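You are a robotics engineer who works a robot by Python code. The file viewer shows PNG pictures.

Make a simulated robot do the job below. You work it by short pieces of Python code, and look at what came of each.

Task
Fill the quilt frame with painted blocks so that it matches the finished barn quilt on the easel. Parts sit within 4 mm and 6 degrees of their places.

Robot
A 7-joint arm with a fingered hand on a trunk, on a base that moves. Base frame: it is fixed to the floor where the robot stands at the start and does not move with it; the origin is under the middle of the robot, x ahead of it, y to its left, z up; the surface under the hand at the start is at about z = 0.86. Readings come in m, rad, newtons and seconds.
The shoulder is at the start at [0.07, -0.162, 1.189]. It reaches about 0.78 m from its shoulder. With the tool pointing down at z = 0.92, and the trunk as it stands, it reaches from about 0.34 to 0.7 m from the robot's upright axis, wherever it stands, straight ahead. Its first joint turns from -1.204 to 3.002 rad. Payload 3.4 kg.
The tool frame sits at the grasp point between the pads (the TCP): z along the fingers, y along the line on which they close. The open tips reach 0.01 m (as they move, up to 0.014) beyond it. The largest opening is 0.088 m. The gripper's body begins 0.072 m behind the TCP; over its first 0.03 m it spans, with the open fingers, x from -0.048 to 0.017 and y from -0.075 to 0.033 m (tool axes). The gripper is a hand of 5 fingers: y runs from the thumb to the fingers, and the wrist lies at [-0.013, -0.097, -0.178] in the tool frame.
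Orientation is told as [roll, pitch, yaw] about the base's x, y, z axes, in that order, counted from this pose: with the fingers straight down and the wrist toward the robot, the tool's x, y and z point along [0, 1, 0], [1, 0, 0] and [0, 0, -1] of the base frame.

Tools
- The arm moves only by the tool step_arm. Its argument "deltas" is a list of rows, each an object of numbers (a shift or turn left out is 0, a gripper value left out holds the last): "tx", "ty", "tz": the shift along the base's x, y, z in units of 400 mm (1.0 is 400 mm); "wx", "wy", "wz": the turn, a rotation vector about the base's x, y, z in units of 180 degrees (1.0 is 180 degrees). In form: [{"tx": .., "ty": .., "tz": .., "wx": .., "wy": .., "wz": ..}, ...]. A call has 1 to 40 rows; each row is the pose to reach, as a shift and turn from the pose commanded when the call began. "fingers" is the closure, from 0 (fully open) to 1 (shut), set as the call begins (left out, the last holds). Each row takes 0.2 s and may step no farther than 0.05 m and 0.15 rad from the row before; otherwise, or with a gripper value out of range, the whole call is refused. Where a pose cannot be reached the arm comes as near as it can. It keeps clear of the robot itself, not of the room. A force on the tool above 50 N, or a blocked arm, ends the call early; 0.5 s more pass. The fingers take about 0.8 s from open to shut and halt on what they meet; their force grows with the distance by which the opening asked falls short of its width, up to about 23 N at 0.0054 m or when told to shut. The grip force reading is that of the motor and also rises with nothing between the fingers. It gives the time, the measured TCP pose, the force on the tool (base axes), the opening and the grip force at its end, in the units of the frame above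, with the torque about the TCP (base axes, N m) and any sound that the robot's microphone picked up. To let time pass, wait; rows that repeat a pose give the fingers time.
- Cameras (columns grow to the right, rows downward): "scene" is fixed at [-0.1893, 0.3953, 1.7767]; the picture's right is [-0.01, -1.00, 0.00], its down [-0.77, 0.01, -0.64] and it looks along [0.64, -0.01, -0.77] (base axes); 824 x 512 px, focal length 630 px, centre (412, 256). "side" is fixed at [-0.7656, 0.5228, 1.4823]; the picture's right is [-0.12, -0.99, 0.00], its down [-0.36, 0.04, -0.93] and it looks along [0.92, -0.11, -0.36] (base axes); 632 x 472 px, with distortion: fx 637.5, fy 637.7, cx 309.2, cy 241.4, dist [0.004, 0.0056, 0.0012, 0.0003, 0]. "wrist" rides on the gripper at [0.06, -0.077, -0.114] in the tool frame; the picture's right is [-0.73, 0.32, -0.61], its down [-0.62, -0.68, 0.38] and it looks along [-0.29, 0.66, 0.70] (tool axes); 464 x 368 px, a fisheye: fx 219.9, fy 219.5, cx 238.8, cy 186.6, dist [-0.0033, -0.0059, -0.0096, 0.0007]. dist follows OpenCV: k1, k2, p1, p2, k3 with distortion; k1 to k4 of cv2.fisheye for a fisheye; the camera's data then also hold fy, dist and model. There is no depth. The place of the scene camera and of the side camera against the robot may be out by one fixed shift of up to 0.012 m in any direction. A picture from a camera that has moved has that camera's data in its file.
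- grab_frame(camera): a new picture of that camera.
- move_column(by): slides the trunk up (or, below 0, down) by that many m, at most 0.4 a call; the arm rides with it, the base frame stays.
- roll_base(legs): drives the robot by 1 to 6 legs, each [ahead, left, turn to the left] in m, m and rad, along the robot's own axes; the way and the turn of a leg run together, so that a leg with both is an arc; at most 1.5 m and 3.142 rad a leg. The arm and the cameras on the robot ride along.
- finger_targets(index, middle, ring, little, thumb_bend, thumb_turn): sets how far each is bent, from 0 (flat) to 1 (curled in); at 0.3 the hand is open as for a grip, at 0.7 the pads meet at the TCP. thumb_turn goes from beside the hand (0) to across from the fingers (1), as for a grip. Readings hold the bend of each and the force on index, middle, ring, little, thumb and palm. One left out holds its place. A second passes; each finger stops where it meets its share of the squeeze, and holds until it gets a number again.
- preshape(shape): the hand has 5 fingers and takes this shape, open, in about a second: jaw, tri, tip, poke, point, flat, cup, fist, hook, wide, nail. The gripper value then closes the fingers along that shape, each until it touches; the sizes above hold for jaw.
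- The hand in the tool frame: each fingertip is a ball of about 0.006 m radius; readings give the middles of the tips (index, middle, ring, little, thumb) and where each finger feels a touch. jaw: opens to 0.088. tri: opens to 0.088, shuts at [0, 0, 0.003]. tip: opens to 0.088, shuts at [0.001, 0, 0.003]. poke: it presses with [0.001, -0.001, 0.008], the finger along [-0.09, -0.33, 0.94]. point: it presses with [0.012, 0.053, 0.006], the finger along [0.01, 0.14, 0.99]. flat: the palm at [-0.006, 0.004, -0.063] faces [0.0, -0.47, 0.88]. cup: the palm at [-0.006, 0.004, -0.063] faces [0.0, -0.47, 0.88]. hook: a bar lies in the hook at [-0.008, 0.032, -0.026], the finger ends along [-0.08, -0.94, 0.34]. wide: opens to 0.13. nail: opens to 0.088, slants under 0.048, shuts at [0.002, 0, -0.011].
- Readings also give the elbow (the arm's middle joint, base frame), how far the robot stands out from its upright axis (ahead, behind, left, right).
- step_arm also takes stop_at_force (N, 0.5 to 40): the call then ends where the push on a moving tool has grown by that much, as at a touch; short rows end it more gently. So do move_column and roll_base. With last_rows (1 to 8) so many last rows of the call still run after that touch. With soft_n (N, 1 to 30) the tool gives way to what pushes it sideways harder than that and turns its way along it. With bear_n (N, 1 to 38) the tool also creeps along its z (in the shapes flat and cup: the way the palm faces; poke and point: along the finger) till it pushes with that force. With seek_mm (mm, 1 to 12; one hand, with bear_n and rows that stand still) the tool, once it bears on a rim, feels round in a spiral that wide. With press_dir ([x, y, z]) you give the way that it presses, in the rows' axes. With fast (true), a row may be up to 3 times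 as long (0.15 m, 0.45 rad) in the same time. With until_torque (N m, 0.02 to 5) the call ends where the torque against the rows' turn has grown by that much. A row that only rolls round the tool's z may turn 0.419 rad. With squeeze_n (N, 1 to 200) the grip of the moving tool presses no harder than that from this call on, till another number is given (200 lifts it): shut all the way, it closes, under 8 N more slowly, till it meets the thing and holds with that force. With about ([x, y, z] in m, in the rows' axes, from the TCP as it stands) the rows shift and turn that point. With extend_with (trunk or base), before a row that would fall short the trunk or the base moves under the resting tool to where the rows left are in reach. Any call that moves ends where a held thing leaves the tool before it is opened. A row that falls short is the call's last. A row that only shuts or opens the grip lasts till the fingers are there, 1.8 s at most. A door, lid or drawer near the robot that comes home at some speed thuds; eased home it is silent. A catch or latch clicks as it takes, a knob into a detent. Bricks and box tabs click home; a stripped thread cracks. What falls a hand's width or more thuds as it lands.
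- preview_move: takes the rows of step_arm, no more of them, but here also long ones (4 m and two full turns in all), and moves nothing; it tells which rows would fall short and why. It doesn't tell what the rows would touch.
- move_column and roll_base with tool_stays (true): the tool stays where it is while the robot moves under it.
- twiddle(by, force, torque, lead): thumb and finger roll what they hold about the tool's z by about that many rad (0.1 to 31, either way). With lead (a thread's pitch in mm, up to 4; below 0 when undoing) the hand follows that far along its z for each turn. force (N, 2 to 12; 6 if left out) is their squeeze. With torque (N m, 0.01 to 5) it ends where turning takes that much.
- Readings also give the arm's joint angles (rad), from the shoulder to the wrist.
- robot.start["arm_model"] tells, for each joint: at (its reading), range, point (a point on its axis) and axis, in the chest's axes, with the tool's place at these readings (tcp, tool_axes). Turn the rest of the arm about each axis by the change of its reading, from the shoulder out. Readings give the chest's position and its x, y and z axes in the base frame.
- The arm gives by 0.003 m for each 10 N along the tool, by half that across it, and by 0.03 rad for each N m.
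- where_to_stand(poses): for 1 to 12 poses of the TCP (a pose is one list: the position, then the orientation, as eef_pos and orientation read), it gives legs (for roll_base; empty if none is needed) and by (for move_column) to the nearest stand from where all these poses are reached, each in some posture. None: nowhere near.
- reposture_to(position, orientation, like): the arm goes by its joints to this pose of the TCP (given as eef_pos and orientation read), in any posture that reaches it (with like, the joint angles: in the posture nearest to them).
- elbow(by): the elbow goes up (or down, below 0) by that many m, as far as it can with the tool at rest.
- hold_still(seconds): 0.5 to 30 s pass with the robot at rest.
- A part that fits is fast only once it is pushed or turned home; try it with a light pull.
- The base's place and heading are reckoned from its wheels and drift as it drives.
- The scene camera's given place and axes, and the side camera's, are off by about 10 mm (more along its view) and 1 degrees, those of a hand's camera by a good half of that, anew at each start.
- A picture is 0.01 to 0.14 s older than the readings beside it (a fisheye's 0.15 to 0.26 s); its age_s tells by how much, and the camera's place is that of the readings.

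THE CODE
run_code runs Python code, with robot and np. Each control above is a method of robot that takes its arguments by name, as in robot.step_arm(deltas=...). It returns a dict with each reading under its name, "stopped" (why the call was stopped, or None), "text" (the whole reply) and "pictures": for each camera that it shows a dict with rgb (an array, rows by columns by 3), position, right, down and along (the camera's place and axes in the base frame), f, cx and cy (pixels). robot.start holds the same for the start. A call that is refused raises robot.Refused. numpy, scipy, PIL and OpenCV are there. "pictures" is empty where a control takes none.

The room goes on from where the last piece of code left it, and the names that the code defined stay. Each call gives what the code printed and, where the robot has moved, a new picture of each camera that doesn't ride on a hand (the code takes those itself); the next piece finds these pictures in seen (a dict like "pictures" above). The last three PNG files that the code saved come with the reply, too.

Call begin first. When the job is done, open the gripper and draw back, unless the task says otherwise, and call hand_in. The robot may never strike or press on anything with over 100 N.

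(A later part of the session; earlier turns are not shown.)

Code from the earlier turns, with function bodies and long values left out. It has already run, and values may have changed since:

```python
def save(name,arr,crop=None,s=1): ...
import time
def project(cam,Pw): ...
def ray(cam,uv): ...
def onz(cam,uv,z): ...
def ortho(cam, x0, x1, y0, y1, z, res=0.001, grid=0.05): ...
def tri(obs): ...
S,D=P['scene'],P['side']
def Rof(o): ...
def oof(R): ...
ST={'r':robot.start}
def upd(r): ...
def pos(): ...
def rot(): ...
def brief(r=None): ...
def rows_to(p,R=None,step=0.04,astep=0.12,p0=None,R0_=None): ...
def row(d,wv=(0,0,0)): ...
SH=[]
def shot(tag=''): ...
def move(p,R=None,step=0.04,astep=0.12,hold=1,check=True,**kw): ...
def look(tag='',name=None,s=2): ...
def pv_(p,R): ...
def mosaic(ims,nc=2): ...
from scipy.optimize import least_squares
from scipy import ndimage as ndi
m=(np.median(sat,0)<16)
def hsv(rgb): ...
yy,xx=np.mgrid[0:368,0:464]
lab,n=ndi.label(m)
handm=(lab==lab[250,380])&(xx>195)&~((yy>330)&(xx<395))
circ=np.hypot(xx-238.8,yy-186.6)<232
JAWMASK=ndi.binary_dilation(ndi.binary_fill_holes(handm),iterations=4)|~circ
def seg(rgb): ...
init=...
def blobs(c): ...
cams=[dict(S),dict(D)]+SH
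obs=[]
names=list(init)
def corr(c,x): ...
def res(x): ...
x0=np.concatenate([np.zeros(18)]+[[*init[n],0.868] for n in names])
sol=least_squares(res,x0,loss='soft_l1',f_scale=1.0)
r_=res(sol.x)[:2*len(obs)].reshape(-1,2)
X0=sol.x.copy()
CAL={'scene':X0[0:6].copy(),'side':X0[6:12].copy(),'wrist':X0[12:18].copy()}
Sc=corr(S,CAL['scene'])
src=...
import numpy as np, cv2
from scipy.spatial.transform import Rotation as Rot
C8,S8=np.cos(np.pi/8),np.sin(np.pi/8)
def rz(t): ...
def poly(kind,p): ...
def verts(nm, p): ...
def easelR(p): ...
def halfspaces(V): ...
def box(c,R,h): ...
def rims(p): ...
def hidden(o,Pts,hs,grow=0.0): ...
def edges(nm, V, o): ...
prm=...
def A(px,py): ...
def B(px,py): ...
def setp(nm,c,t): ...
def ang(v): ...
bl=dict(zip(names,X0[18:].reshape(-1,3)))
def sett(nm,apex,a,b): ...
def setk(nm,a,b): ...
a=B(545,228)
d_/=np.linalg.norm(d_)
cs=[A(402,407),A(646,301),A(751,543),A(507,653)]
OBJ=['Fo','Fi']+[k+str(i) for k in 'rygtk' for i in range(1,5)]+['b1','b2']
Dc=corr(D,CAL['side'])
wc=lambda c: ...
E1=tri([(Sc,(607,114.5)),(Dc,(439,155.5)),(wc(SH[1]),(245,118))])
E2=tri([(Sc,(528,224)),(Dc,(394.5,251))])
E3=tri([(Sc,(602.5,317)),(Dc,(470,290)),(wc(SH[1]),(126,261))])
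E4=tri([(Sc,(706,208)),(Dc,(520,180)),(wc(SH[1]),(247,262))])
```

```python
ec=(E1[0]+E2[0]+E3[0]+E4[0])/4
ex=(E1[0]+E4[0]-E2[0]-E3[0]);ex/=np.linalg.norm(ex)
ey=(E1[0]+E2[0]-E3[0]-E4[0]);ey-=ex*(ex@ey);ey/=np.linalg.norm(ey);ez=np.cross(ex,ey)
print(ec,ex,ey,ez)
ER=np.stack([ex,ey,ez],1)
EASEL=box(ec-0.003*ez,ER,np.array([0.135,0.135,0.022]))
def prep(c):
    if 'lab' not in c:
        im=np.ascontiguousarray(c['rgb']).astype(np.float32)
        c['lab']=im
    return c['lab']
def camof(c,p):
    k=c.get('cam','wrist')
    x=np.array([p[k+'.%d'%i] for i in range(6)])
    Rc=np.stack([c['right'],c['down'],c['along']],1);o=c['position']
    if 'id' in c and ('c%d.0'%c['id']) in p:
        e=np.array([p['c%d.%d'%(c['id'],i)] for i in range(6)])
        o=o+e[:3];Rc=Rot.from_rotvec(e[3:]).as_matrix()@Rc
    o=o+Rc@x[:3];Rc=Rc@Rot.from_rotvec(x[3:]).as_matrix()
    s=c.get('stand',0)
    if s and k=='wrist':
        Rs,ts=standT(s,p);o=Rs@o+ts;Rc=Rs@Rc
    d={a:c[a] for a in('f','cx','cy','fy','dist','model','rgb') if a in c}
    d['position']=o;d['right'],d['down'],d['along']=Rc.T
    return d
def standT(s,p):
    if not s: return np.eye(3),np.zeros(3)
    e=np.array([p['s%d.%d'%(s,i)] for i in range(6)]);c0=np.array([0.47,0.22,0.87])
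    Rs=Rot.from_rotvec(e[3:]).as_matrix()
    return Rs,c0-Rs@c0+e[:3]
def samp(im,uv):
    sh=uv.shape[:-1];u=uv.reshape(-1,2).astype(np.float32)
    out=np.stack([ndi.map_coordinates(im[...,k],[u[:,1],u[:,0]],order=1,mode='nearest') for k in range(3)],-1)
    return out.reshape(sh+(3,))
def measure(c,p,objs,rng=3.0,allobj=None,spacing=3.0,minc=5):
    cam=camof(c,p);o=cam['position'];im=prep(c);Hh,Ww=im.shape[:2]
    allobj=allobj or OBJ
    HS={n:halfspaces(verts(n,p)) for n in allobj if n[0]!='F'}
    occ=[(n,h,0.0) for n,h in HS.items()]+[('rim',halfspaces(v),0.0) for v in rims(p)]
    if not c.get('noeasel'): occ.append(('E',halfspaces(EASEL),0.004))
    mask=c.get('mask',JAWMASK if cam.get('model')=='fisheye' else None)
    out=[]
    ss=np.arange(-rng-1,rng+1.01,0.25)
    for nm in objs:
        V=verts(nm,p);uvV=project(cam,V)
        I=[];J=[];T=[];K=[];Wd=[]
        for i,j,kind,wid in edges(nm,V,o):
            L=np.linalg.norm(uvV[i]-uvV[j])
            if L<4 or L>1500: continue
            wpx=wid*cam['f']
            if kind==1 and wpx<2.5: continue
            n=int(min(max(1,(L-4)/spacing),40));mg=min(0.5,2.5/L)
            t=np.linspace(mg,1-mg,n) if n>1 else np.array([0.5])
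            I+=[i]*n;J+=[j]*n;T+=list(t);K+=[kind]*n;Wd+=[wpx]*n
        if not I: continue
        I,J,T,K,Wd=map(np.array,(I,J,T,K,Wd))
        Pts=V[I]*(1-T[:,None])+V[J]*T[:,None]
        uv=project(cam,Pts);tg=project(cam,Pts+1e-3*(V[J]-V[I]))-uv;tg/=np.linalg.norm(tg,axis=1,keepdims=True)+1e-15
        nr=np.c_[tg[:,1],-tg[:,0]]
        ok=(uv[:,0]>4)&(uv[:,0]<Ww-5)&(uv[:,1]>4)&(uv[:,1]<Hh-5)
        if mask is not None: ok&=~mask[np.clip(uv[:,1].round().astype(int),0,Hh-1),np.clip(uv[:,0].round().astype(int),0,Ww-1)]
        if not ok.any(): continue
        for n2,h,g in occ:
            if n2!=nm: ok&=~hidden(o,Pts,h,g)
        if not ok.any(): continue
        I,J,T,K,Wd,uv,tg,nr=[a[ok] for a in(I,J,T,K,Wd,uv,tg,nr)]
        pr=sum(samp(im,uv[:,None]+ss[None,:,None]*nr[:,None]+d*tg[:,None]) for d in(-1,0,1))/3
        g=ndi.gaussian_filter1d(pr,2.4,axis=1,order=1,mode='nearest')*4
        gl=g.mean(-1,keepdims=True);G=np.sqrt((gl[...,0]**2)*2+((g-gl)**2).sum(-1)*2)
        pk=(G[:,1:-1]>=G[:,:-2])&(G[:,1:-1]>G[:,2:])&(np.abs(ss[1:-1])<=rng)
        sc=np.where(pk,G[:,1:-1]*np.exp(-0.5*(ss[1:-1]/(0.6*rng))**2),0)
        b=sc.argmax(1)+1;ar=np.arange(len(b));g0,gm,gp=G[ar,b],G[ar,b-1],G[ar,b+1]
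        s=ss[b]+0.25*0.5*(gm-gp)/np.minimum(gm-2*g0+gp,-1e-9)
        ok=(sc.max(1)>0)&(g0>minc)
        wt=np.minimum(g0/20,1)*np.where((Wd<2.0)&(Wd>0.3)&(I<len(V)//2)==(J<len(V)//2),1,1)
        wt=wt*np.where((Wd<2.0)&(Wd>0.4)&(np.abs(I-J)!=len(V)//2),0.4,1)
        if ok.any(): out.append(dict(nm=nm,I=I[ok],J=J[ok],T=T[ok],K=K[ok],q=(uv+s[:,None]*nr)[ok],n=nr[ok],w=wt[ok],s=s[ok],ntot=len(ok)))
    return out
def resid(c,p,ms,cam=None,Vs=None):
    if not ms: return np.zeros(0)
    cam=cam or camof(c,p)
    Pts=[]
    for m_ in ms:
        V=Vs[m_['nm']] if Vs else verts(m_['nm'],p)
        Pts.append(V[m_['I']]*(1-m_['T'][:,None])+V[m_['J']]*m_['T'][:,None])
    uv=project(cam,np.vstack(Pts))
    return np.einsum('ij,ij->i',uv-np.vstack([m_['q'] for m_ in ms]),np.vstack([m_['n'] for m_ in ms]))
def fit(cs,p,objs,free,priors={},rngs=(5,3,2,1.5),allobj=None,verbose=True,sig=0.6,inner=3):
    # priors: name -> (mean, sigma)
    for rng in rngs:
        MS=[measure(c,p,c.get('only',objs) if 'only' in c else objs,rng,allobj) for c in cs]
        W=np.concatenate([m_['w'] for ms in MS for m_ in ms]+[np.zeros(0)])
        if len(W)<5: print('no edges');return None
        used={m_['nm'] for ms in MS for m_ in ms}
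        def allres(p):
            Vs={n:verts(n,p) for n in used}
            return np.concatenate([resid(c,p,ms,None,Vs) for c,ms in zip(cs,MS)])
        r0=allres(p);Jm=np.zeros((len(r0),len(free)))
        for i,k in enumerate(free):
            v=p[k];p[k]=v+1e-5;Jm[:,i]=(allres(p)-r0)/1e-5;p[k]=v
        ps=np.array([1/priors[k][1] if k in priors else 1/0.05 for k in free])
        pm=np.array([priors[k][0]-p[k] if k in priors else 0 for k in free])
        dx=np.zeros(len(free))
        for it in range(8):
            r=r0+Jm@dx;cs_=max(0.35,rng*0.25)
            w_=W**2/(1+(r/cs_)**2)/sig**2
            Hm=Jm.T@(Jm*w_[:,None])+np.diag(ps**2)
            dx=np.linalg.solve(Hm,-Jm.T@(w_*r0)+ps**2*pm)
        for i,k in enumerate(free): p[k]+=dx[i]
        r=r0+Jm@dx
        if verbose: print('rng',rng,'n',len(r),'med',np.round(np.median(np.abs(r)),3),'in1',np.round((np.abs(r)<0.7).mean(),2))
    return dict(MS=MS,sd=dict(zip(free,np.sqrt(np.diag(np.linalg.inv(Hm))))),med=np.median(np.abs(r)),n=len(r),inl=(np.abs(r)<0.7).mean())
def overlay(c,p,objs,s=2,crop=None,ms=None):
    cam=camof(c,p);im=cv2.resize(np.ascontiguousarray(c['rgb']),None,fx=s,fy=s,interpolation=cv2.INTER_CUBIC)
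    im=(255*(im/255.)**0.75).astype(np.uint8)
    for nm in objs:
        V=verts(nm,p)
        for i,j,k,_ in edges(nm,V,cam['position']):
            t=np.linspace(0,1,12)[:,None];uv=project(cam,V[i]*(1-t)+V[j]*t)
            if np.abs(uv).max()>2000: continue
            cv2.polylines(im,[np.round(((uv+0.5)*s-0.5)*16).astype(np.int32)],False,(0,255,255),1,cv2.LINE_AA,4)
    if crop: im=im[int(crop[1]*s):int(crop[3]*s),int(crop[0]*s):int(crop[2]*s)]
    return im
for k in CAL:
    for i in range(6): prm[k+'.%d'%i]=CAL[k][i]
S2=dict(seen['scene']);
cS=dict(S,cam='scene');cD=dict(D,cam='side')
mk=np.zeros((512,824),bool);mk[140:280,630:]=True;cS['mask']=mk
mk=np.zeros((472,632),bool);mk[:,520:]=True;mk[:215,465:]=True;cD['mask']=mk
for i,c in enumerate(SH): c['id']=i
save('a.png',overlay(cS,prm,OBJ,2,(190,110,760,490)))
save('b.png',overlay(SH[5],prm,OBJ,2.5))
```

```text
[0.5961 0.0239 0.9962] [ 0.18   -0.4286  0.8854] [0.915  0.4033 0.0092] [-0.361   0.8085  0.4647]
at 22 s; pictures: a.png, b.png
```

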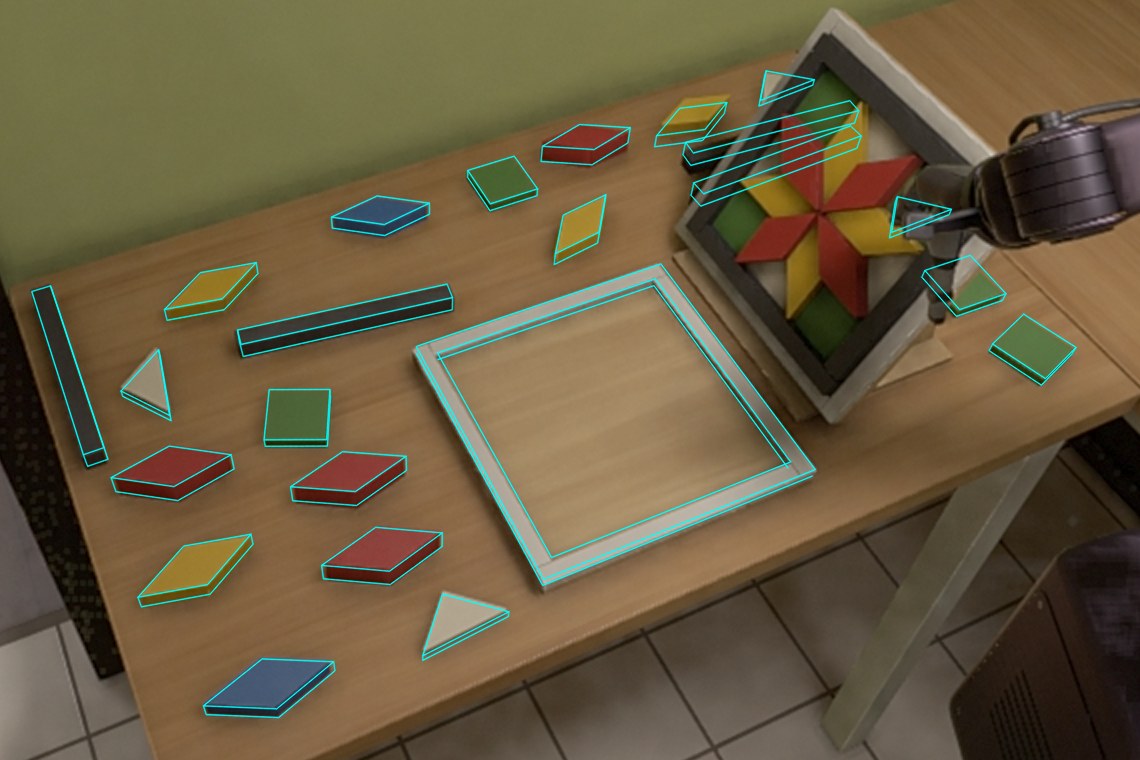

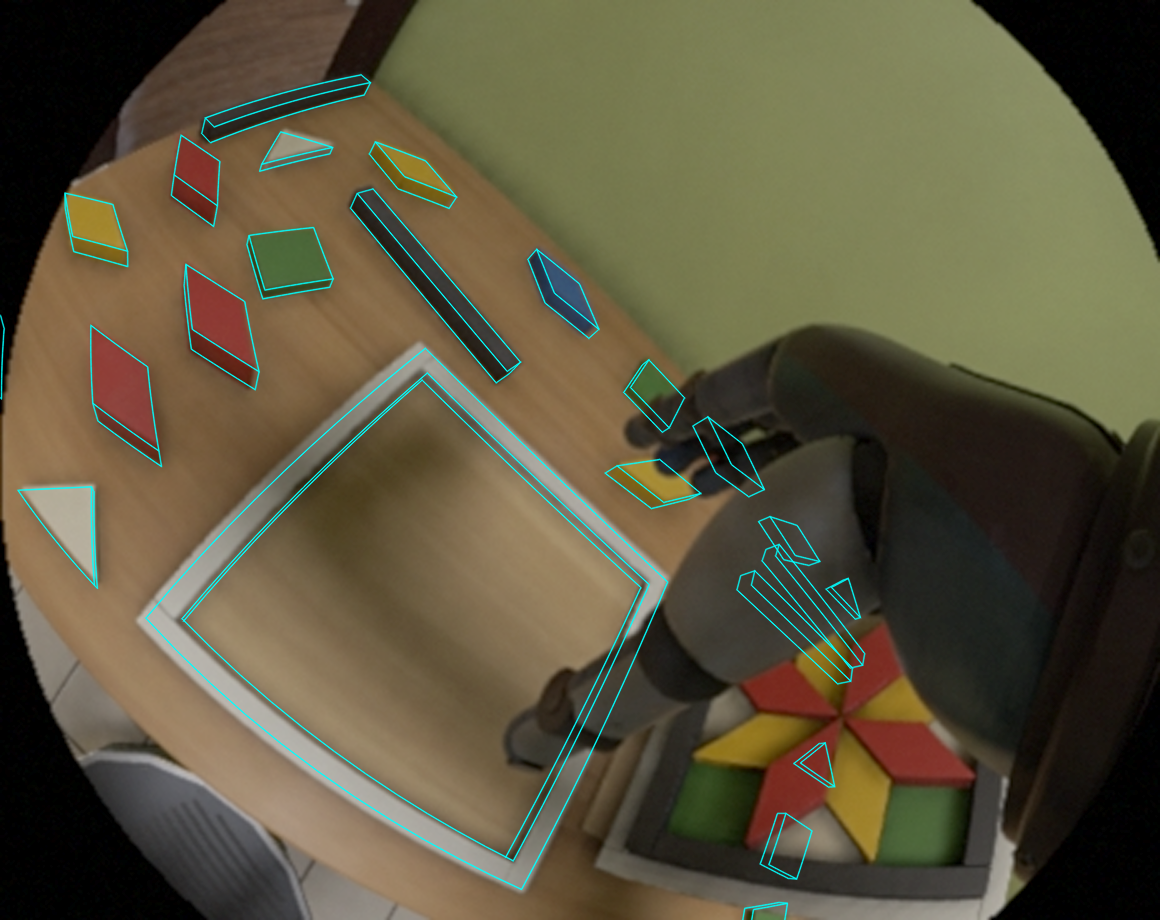

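```python
prm['Ho']=0.1335;prm['Hi']=0.1175;prm['y4.x']+=0.012;prm['y4.y']-=0.004
def posekeys(objs):
    out=[]
    for n in objs:
        n='F' if n[0]=='F' else n
        for a in 'xyt':
            if n+'.'+a not in out: out.append(n+'.'+a)
    return out
shape=['zt','zf','h_F','Ho','Hi','a_d','a_g','a_t','L_k','W_k','h_r','h_y','h_b','h_g','h_t','h_k']
camk=[k+'.%d'%i for k in CAL for i in range(6)]
def shotkeys(cs,pri,st=0.001,sr=0.0012):
    ks=[]
    for c in cs:
        if 'id' not in c: continue
        for i in range(6):
            k='c%d.%d'%(c['id'],i);prm.setdefault(k,0.0);ks.append(k);pri[k]=(0,st if i<3 else sr)
    return ks
pri={k:(0,0.02) for k in camk}
for i in range(6): pri['wrist.%d'%i]=(0,0.006 if i<3 else 0.01)
sk=shotkeys(SH,pri)
t0=time.time()
out=fit([cS,cD]+SH,prm,OBJ,posekeys(OBJ)+shape+camk+sk,pri,rngs=(5,4,3,2,1.5,1.5))
print(time.time()-t0)
for k in shape+camk: print(k,round(prm[k],5),round(out['sd'][k],5))
for c in SH:
    e=np.array([prm['c%d.%d'%(c['id'],i)] for i in range(6)])
    print(c['id'],e*1000, (c['tcp']+c['R']@np.array([0.0598,-0.077,-0.1123])-c['position'])*1000)
save('a.png',overlay(SH[7],prm,OBJ,2.5));save('b.png',overlay(SH[8],prm,OBJ,2.5));save('c.png',overlay(SH[2],prm,OBJ,4,(0,40,260,300)))
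```

```text
rng 5 n 7449 med 0.127 in1 0.9
rng 4 n 7032 med 0.1 in1 0.96
rng 3 n 7044 med 0.096 in1 0.96
rng 2 n 7040 med 0.093 in1 0.97
rng 1.5 n 7054 med 0.09 in1 0.97
rng 1.5 n 7058 med 0.091 in1 0.97
5.774239778518677
zt 0.86191 0.00409
zf 0.88257 0.00408
h_F 0.00062 0.00015
Ho 0.13212 0.00024
Hi 0.11634 0.00021
a_d 0.05446 0.00016
a_g 0.05485 0.00024
a_t 0.05464 0.00026
L_k 0.20933 0.00064
W_k 0.0185 0.00019
h_r 0.02699 0.00016
h_y 0.01906 0.00021
h_b 0.01884 0.0002
h_g 0.01099 0.00021
h_t 0.01119 0.00022
h_k 0.01991 0.00017
scene.0 0.00945 0.00187
scene.1 -0.00737 0.00283
scene.2 -0.01729 0.00367
scene.3 0.02826 0.00101
scene.4 0.00793 0.0018
scene.5 -0.00879 0.00175
side.0 0.00126 0.003
side.1 -0.00599 0.00382
side.2 0.00852 0.00305
side.3 0.00156 0.00067
side.4 -0.00176 0.00239
side.5 -0.0027 0.00092
wrist.0 -1e-05 0.00249
wrist.1 0.00218 0.00197
wrist.2 0.00372 0.00299
wrist.3 0.00023 0.00154
wrist.4 -0.0061 0.00105
wrist.5 0.00103 0.00165
0 [ 0.2599 -0.0313  0.2452  0.1825  0.101  -0.2266] [-0.2403 -0.3354  0.7597]
1 [ 0.2514  0.1747 -0.2045  0.0022  0.3719  0.6697] [-0.4154  0.8644 -0.0865]
2 [-0.3675 -0.3072  0.2479  0.5049  0.6602 -0.0477] [-0.7094  0.3489  0.3458]
3 [-0.1614 -0.0776 -0.1888 -0.1904 -0.0926  1.6205] [ 1.1226  0.4487 -1.221 ]
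4 [ 1.1705 -0.3272 -0.1588  0.3534 -0.4037  0.5598] [ 2.0381 -0.0246 -0.0462]
5 [-0.5977 -1.0912  0.2774  0.2003  0.8849 -1.1672] [-0.6619 -1.5246 -0.2462]
6 [ 0.3084  0.7039 -0.882   0.0675 -0.7531 -0.0894] [ 0.5272  0.6876 -1.1388]
7 [-0.1707  0.0308  0.0569  0.0702 -0.8708  0.0429] [-1.5319  0.3694  0.4435]
8 [-0.7037  0.9546  0.5554  0.2071  0.2038 -1.2296] [-0.597   0.1285  0.9294]
at 22 s; pictures: a.png, b.png, c.png
```

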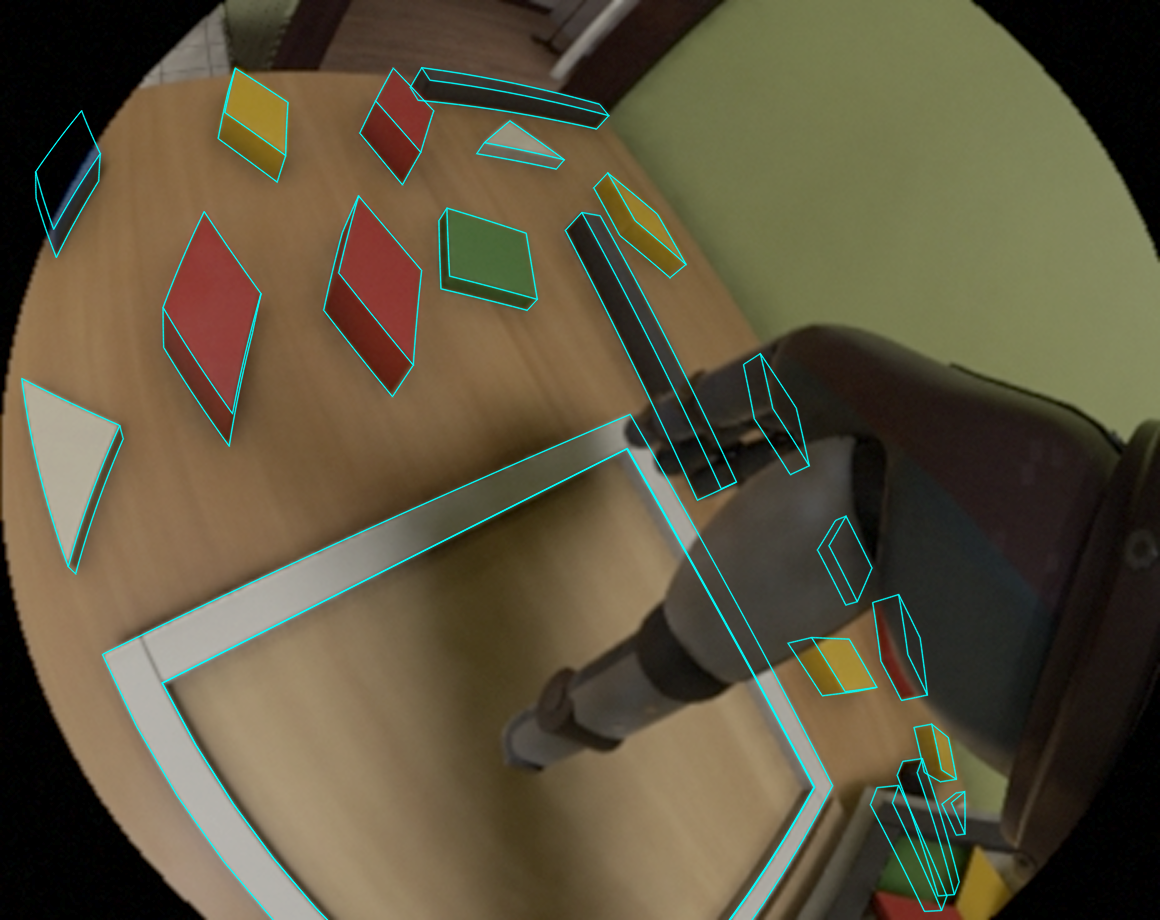

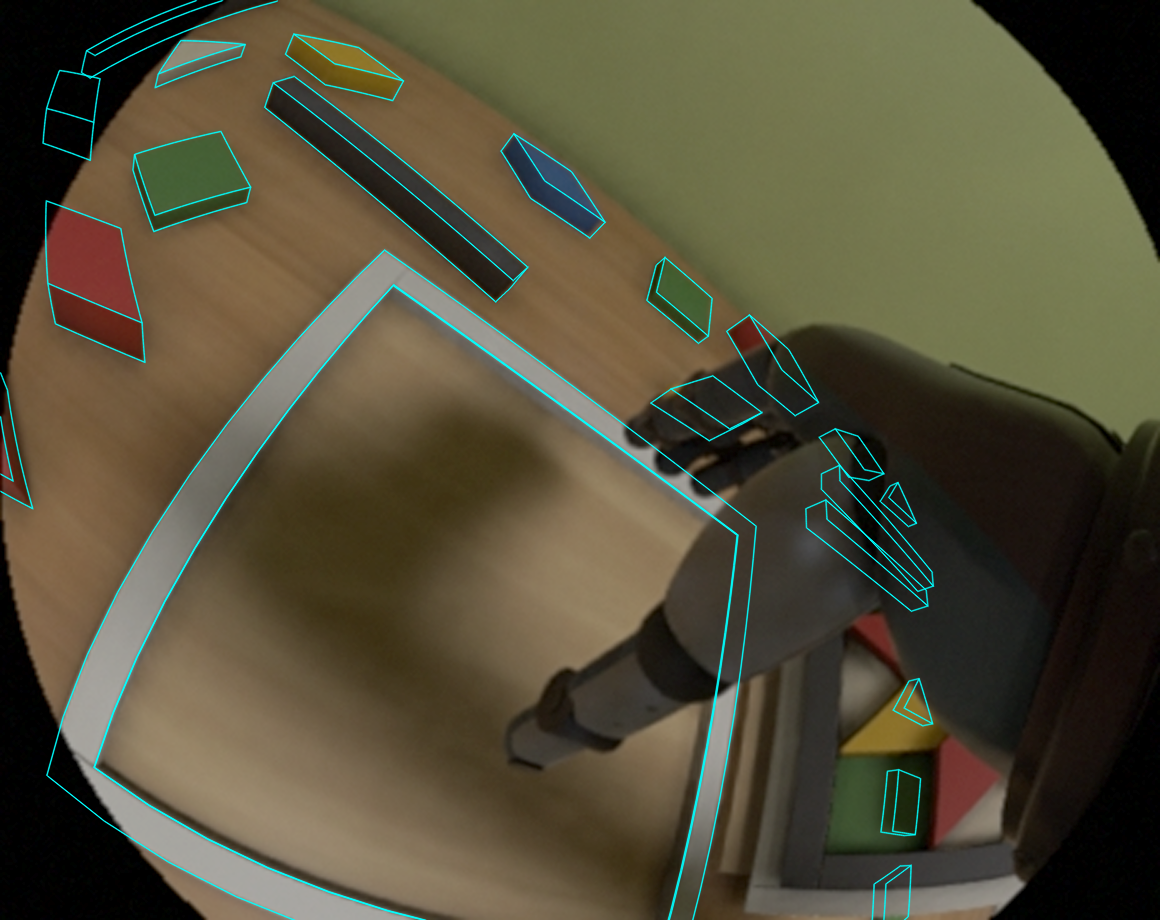

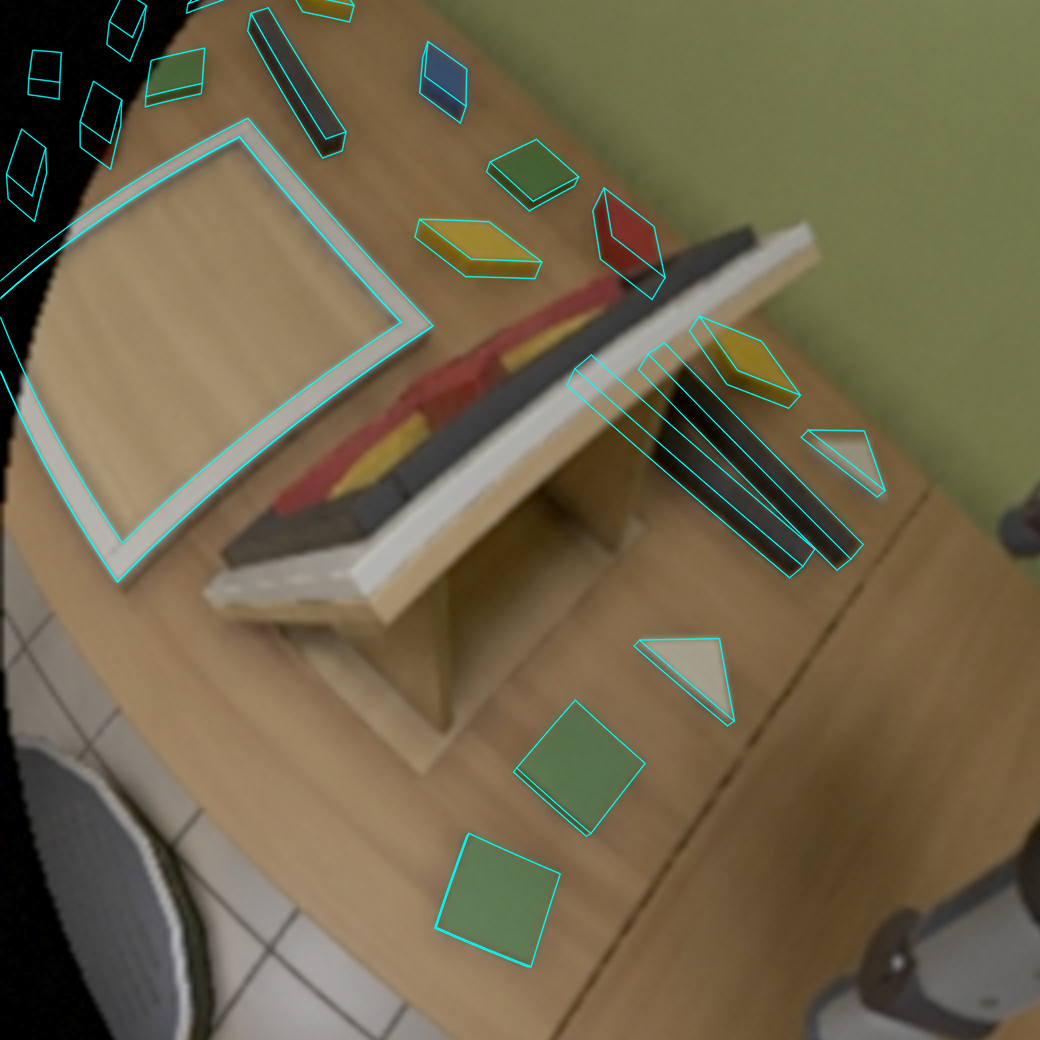

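```python
prm['h_F']=0.011;prm['zf']=0.8832-0.011
def rectE(c,h=0.0,res=0.0005,half=0.145):
    cam=camof(c,prm)
    a=np.arange(half,-half,-res);X,Y=np.meshgrid(a,a,indexing='ij')
    Pw=ec+X[...,None]*ex+Y[...,None]*ey+h*ez
    uv=project(cam,Pw).astype(np.float32)
    im=cv2.remap(np.ascontiguousarray(cam['rgb']),uv[...,0],uv[...,1],cv2.INTER_CUBIC)
    return (255*(im/255.)**0.55).astype(np.uint8)
save('a.png',np.hstack([rectE(SH[0],0.012),rectE(SH[1],0.012)]))
save('b.png',np.hstack([rectE(SH[4],0.012),rectE(SH[5],0.012)]))
```

```text
at 22 s; pictures: a.png, b.png
```

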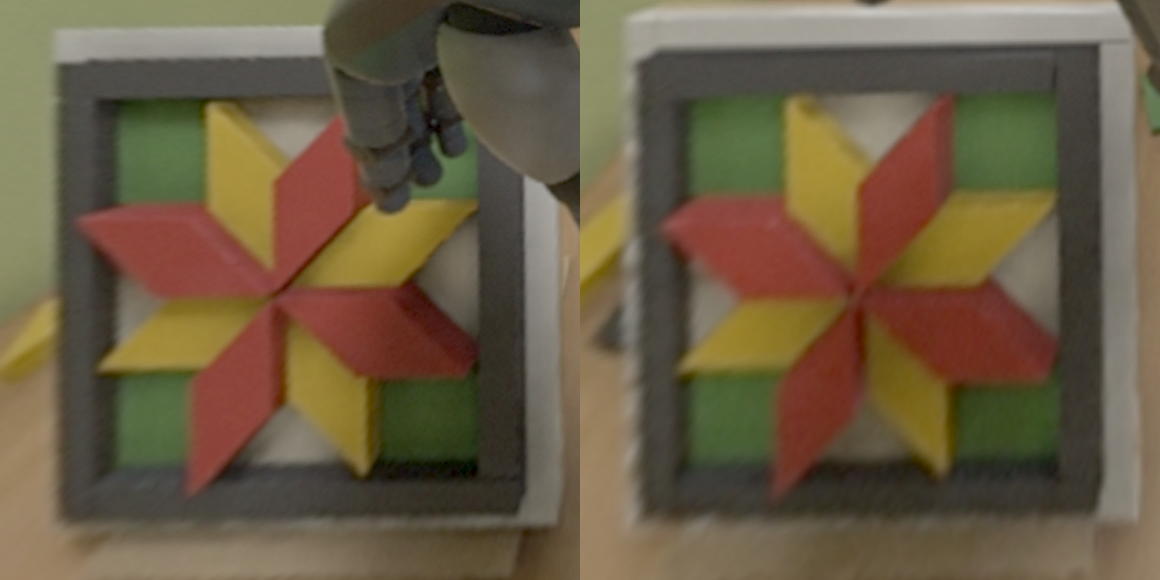

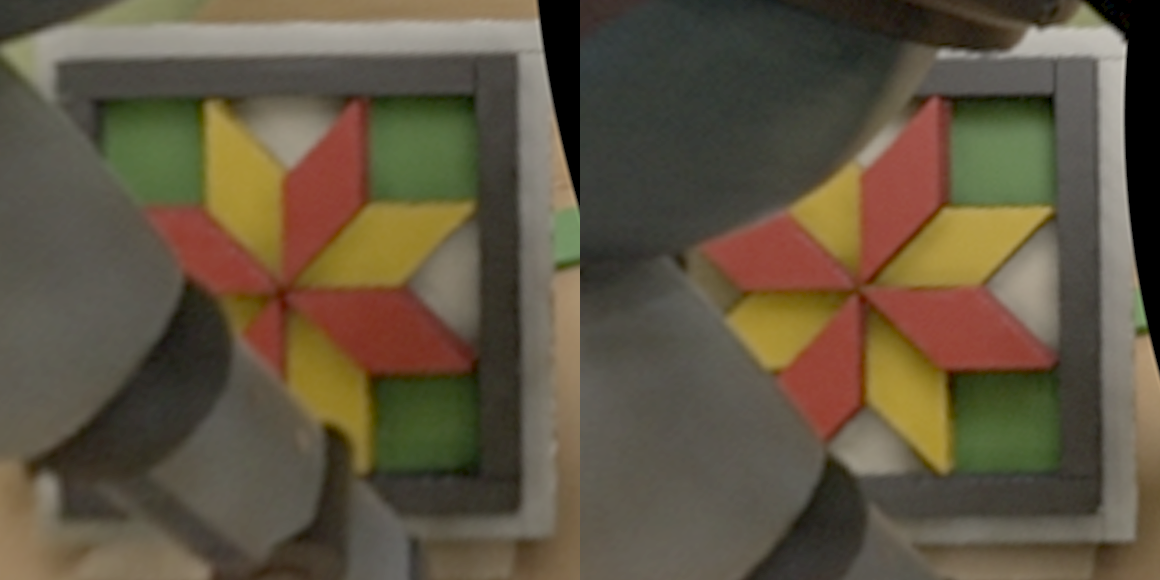

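```python
prm['t4.x']-=0.003
out=fit([cS,cD]+SH,prm,['t4','y4','k3','k4'],posekeys(['t4','y4','k3','k4']),{},rngs=(4,3,2,1.5),verbose=False)
PHI=prm['F.t'];print('PHI',PHI)
def ns(p): return (rz(-PHI)@np.array([p[0],p[1],p[2] if len(p)>2 else 0]))
def W_(n,s,z=0): return rz(PHI)@np.array([n,s,z])
for nm in ['F']+OBJ[2:]:
    print(nm,ns([prm[nm+'.x'],prm[nm+'.y']])[:2],round(np.degrees(prm[nm+'.t']-PHI),1))
print('easel',[ns(v) for v in EASEL])
for nm,uv in dict(FR=(760,307),BL=(196,254),BR=(632,120)).items(): print(nm,ns(onz(camof(cS,prm),uv,prm['zt'])[0]))
AM=robot.start['arm_model'];AT=np.array(AM['at']);AP=np.array(AM['point']);AX=np.array(AM['axis']);AX/=np.linalg.norm(AX,axis=1,keepdims=True);RNG=np.array(AM['range'])
TCP0=np.array(AM['tcp']);u_,_,v_=np.linalg.svd(np.array(AM['tool_axes']).T);TR0=u_@v_
def rodr(a,t):
    K=np.array([[0,-a[2],a[1]],[a[2],0,-a[0]],[-a[1],a[0],0]]);return np.eye(3)+np.sin(t)*K+(1-np.cos(t))*K@K
def fk(q):
    R=np.eye(3);t=np.zeros(3);pts=[];axs=[]
    for i in range(7):
        pts.append(R@AP[i]+t);axs.append(R@AX[i])
        Ri=rodr(AX[i],q[i]-AT[i]);t=t+R@(AP[i]-Ri@AP[i]);R=R@Ri
    return R@TCP0+t,R@TR0,np.array(pts),np.array(axs)
def fkw(r=None):
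    r=r or ST['r'];Rc=np.array(r['chest axes']).T;pc=np.array(r['chest position'])
    p,R,pts,_=fk(r['joint angles']);return Rc@p+pc,Rc@R,pts@Rc.T+pc
p,R,pts=fkw();print(p,pos(),pts,ST['r']['elbow'],[R.T@(a-p) for a in pts[4:]])
print(np.linalg.norm(pts[3]-pts[1]),np.linalg.norm(pts[5]-pts[3]))
def drawballs(c,balls,s=2):
    cam=camof(c,prm);im=cv2.resize(np.ascontiguousarray(c['rgb']),None,fx=s,fy=s,interpolation=cv2.INTER_CUBIC);im=(255*(im/255.)**0.6).astype(np.uint8)
    for b,r in balls:
        uv=project(cam,b);z=np.linalg.norm(b-cam['position'])
        cv2.circle(im,tuple(int(v) for v in (uv+.5)*s),int(r/z*cam['f']*s),(0,255,255),1,cv2.LINE_AA)
    return im
balls=[(pts[1],0.06),(pts[2],0.05),(pts[3],0.05),(pts[4],0.04),(pts[5],0.04),(pts[6],0.04),(p+R@[0.06,-0.077,-0.113],0.02),(p+R@[-0.013,-0.03,-0.085],0.045)]
save('a.png',drawballs(dict(seen['scene'],cam='scene'),balls,3)[500:1536,1300:])
save('b.png',drawballs(dict(seen['side'],cam='side'),balls,3)[300:1416,1000:])
```

```text
PHI 0.42037687190342393
F [0.519  0.0146] 0.0
r1 [0.6142 0.3854] 80.0
r2 [0.5463 0.2504] 82.7
r3 [0.4678 0.2522] 83.4
r4 [ 0.8379 -0.1391] 75.1
y1 [0.5187 0.3949] 98.9
y2 [0.8021 0.2913] 102.8
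y3 [ 0.7315 -0.0758] 121.1
y4 [ 0.8356 -0.2772] 98.1
g1 [0.6311 0.267 ] -24.7
g2 [ 0.8285 -0.0336] 92.0
g3 [ 0.4217 -0.3927] 107.1
g4 [ 0.5138 -0.3843] 89.1
t1 [0.3944 0.2188] 3.8
t2 [0.7219 0.3776] 82.2
t3 [ 0.6135 -0.4015] 1.3
t4 [ 0.847  -0.3867] 8.1
k1 [0.7163 0.1867] 82.2
k2 [0.7627 0.4431] -0.5
k3 [ 0.7697 -0.3327] -92.2
k4 [ 0.7247 -0.3082] -86.6
b1 [0.4016 0.3749] 85.7
b2 [0.8312 0.1034] 75.5
easel [array([ 0.6875, -0.2681,  1.1258]), array([ 0.6903, -0.1426,  0.8867]), array([ 0.4204, -0.1412,  0.8842]), array([ 0.4175, -0.2667,  1.1233]), array([ 0.6875, -0.3071,  1.1053]), array([ 0.6903, -0.1816,  0.8663]), array([ 0.4203, -0.1802,  0.8638]), array([ 0.4175, -0.3056,  1.1028])]
FR [ 0.3421 -0.4546  0.8619]
BL [0.8952 0.4671 0.8619]
BR [ 0.9012 -0.5922  0.8619]
[0.4607 0.2409 0.962 ] [0.4612 0.2391 0.9617] [[ 0.0702 -0.0933  1.2219]
 [ 0.0702 -0.1599  1.222 ]
 [ 0.1582 -0.1388  1.202 ]
 [ 0.357  -0.0621  1.1552]
 [ 0.3806  0.0225  1.1461]
 [ 0.3715  0.1996  1.1395]
 [ 0.4033  0.2096  1.0957]] [0.356, -0.0645, 1.153] [array([-0.1844, -0.1409, -0.1849]), array([-0.0126, -0.0969, -0.1778]), array([-0.0125, -0.0637, -0.1339])]
0.3103093480659968 0.2625974573083567
at 22 s; pictures: a.png, b.png
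```

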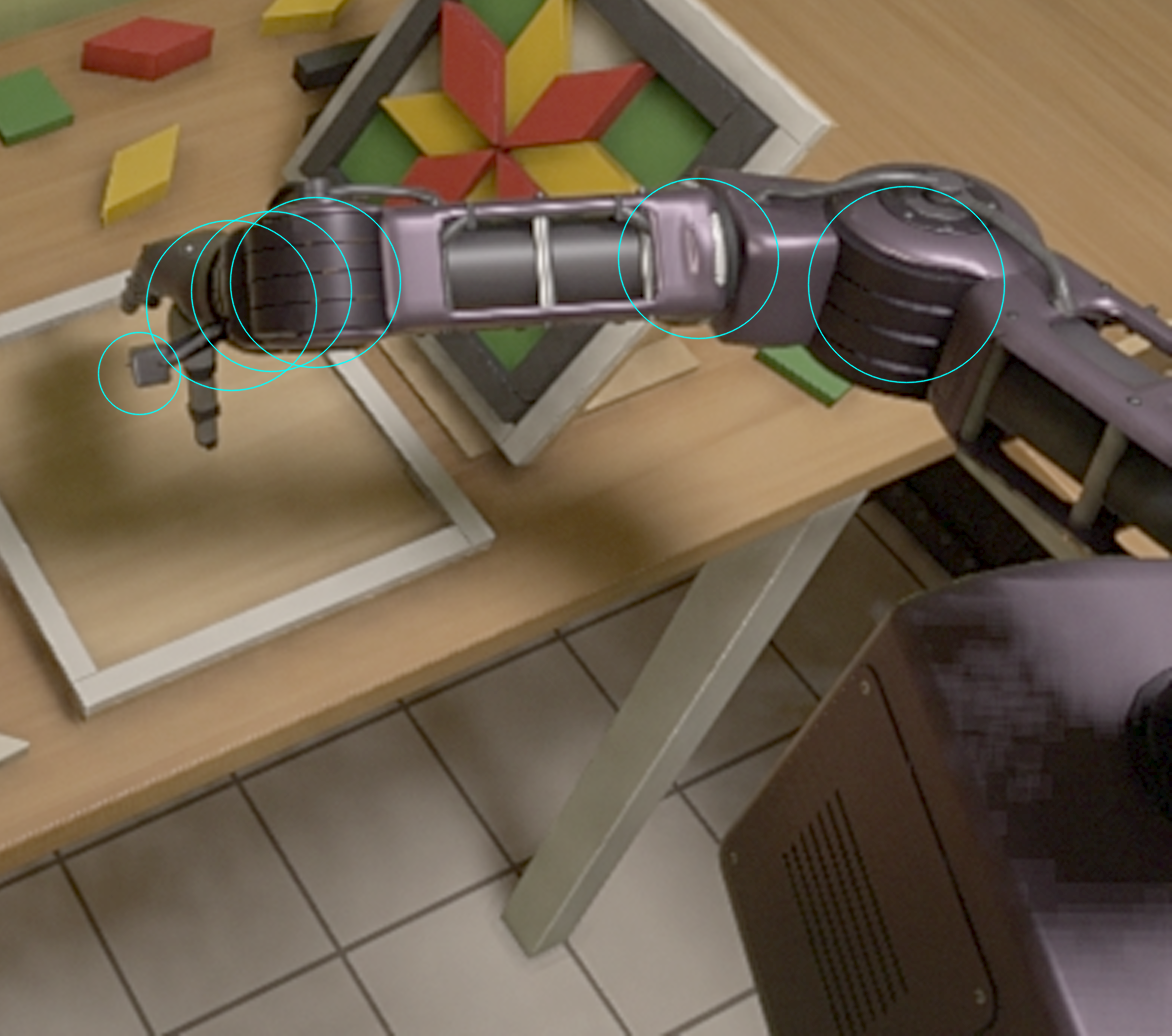

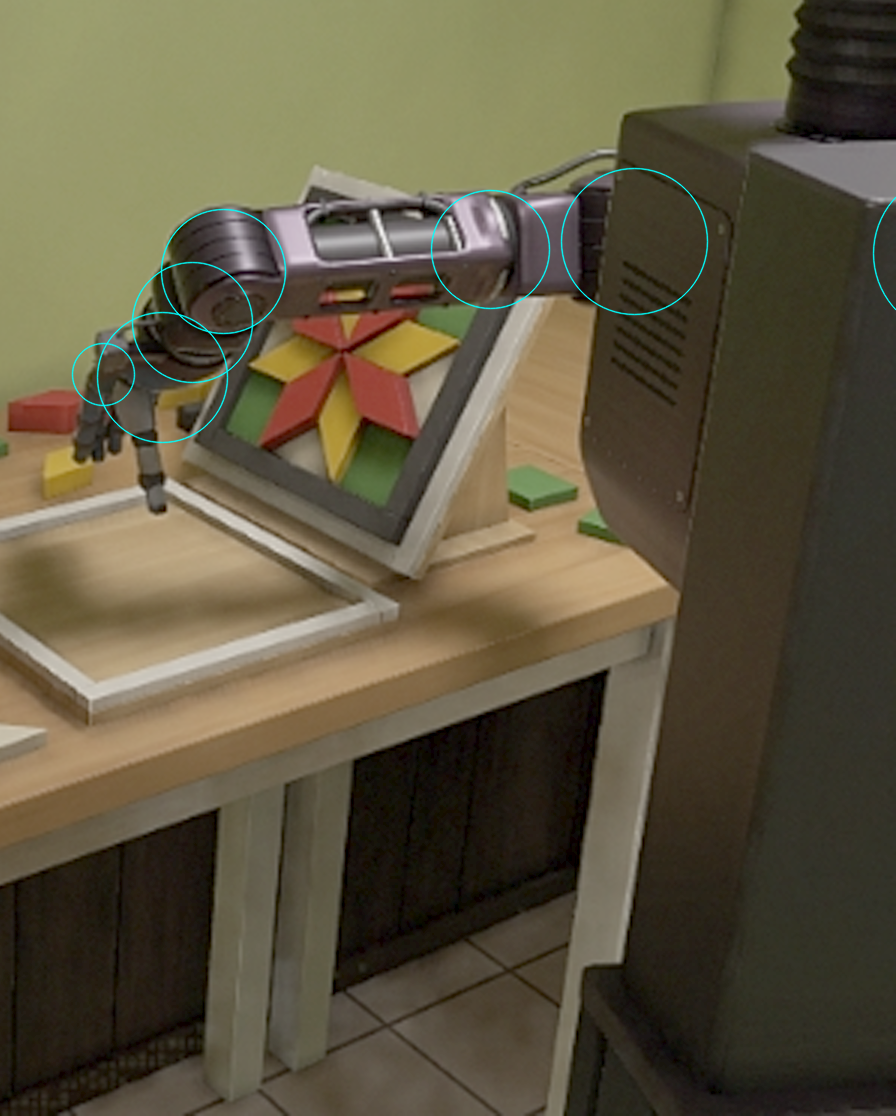

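```python
cs_,cd_=camof(cS,prm),camof(cD,prm)
print('chest',tri([(cs_,(673.7,451.7)),(cd_,(527.3,243.3))]),tri([(cs_,(735,367.7)),(cd_,(540.7,139))]))
print('leg foot',ns(onz(cs_,(609,485),0)[0]), 'leg top',ns(onz(cs_,(716,336),0.76)[0]))
def ortho_ns(cam,n0,n1,s0,s1,z,res=0.001,grid=0.05,gam=0.7):
    c=dict(cam);Rm=rz(-PHI)
    for k in('position','right','down','along'): c[k]=Rm@c[k]
    c['rgb']=(255*(c['rgb']/255.)**gam).astype(np.uint8)
    return ortho(c,n0,n1,s0,s1,z,res,grid)
save('a.png',ortho_ns(camof(SH[1],prm),-0.3,1.0,-1.0,0.5,0.862,0.0015,0.1))
save('b.png',ortho_ns(camof(SH[1],prm),-0.4,1.0,-1.0,0.8,0.0,0.002,0.1))
save('c.png',ortho_ns(camof(SH[6],prm),-0.4,1.2,-0.6,1.6,0.0,0.002,0.1))
```

```text
chest (array([0.0984, 0.0867, 1.133 ]), [array([0.4, 0.1]), array([-0.2,  0.1])]) (array([0.1103, 0.0795, 1.2902]), [array([-1.9, -0.3]), array([ 1.2, -0.2])])
leg foot [ 0.3721 -0.3951 -0.    ] leg top [ 0.3634 -0.4179  0.76  ]
at 22 s; pictures: a.png, b.png, c.png
```

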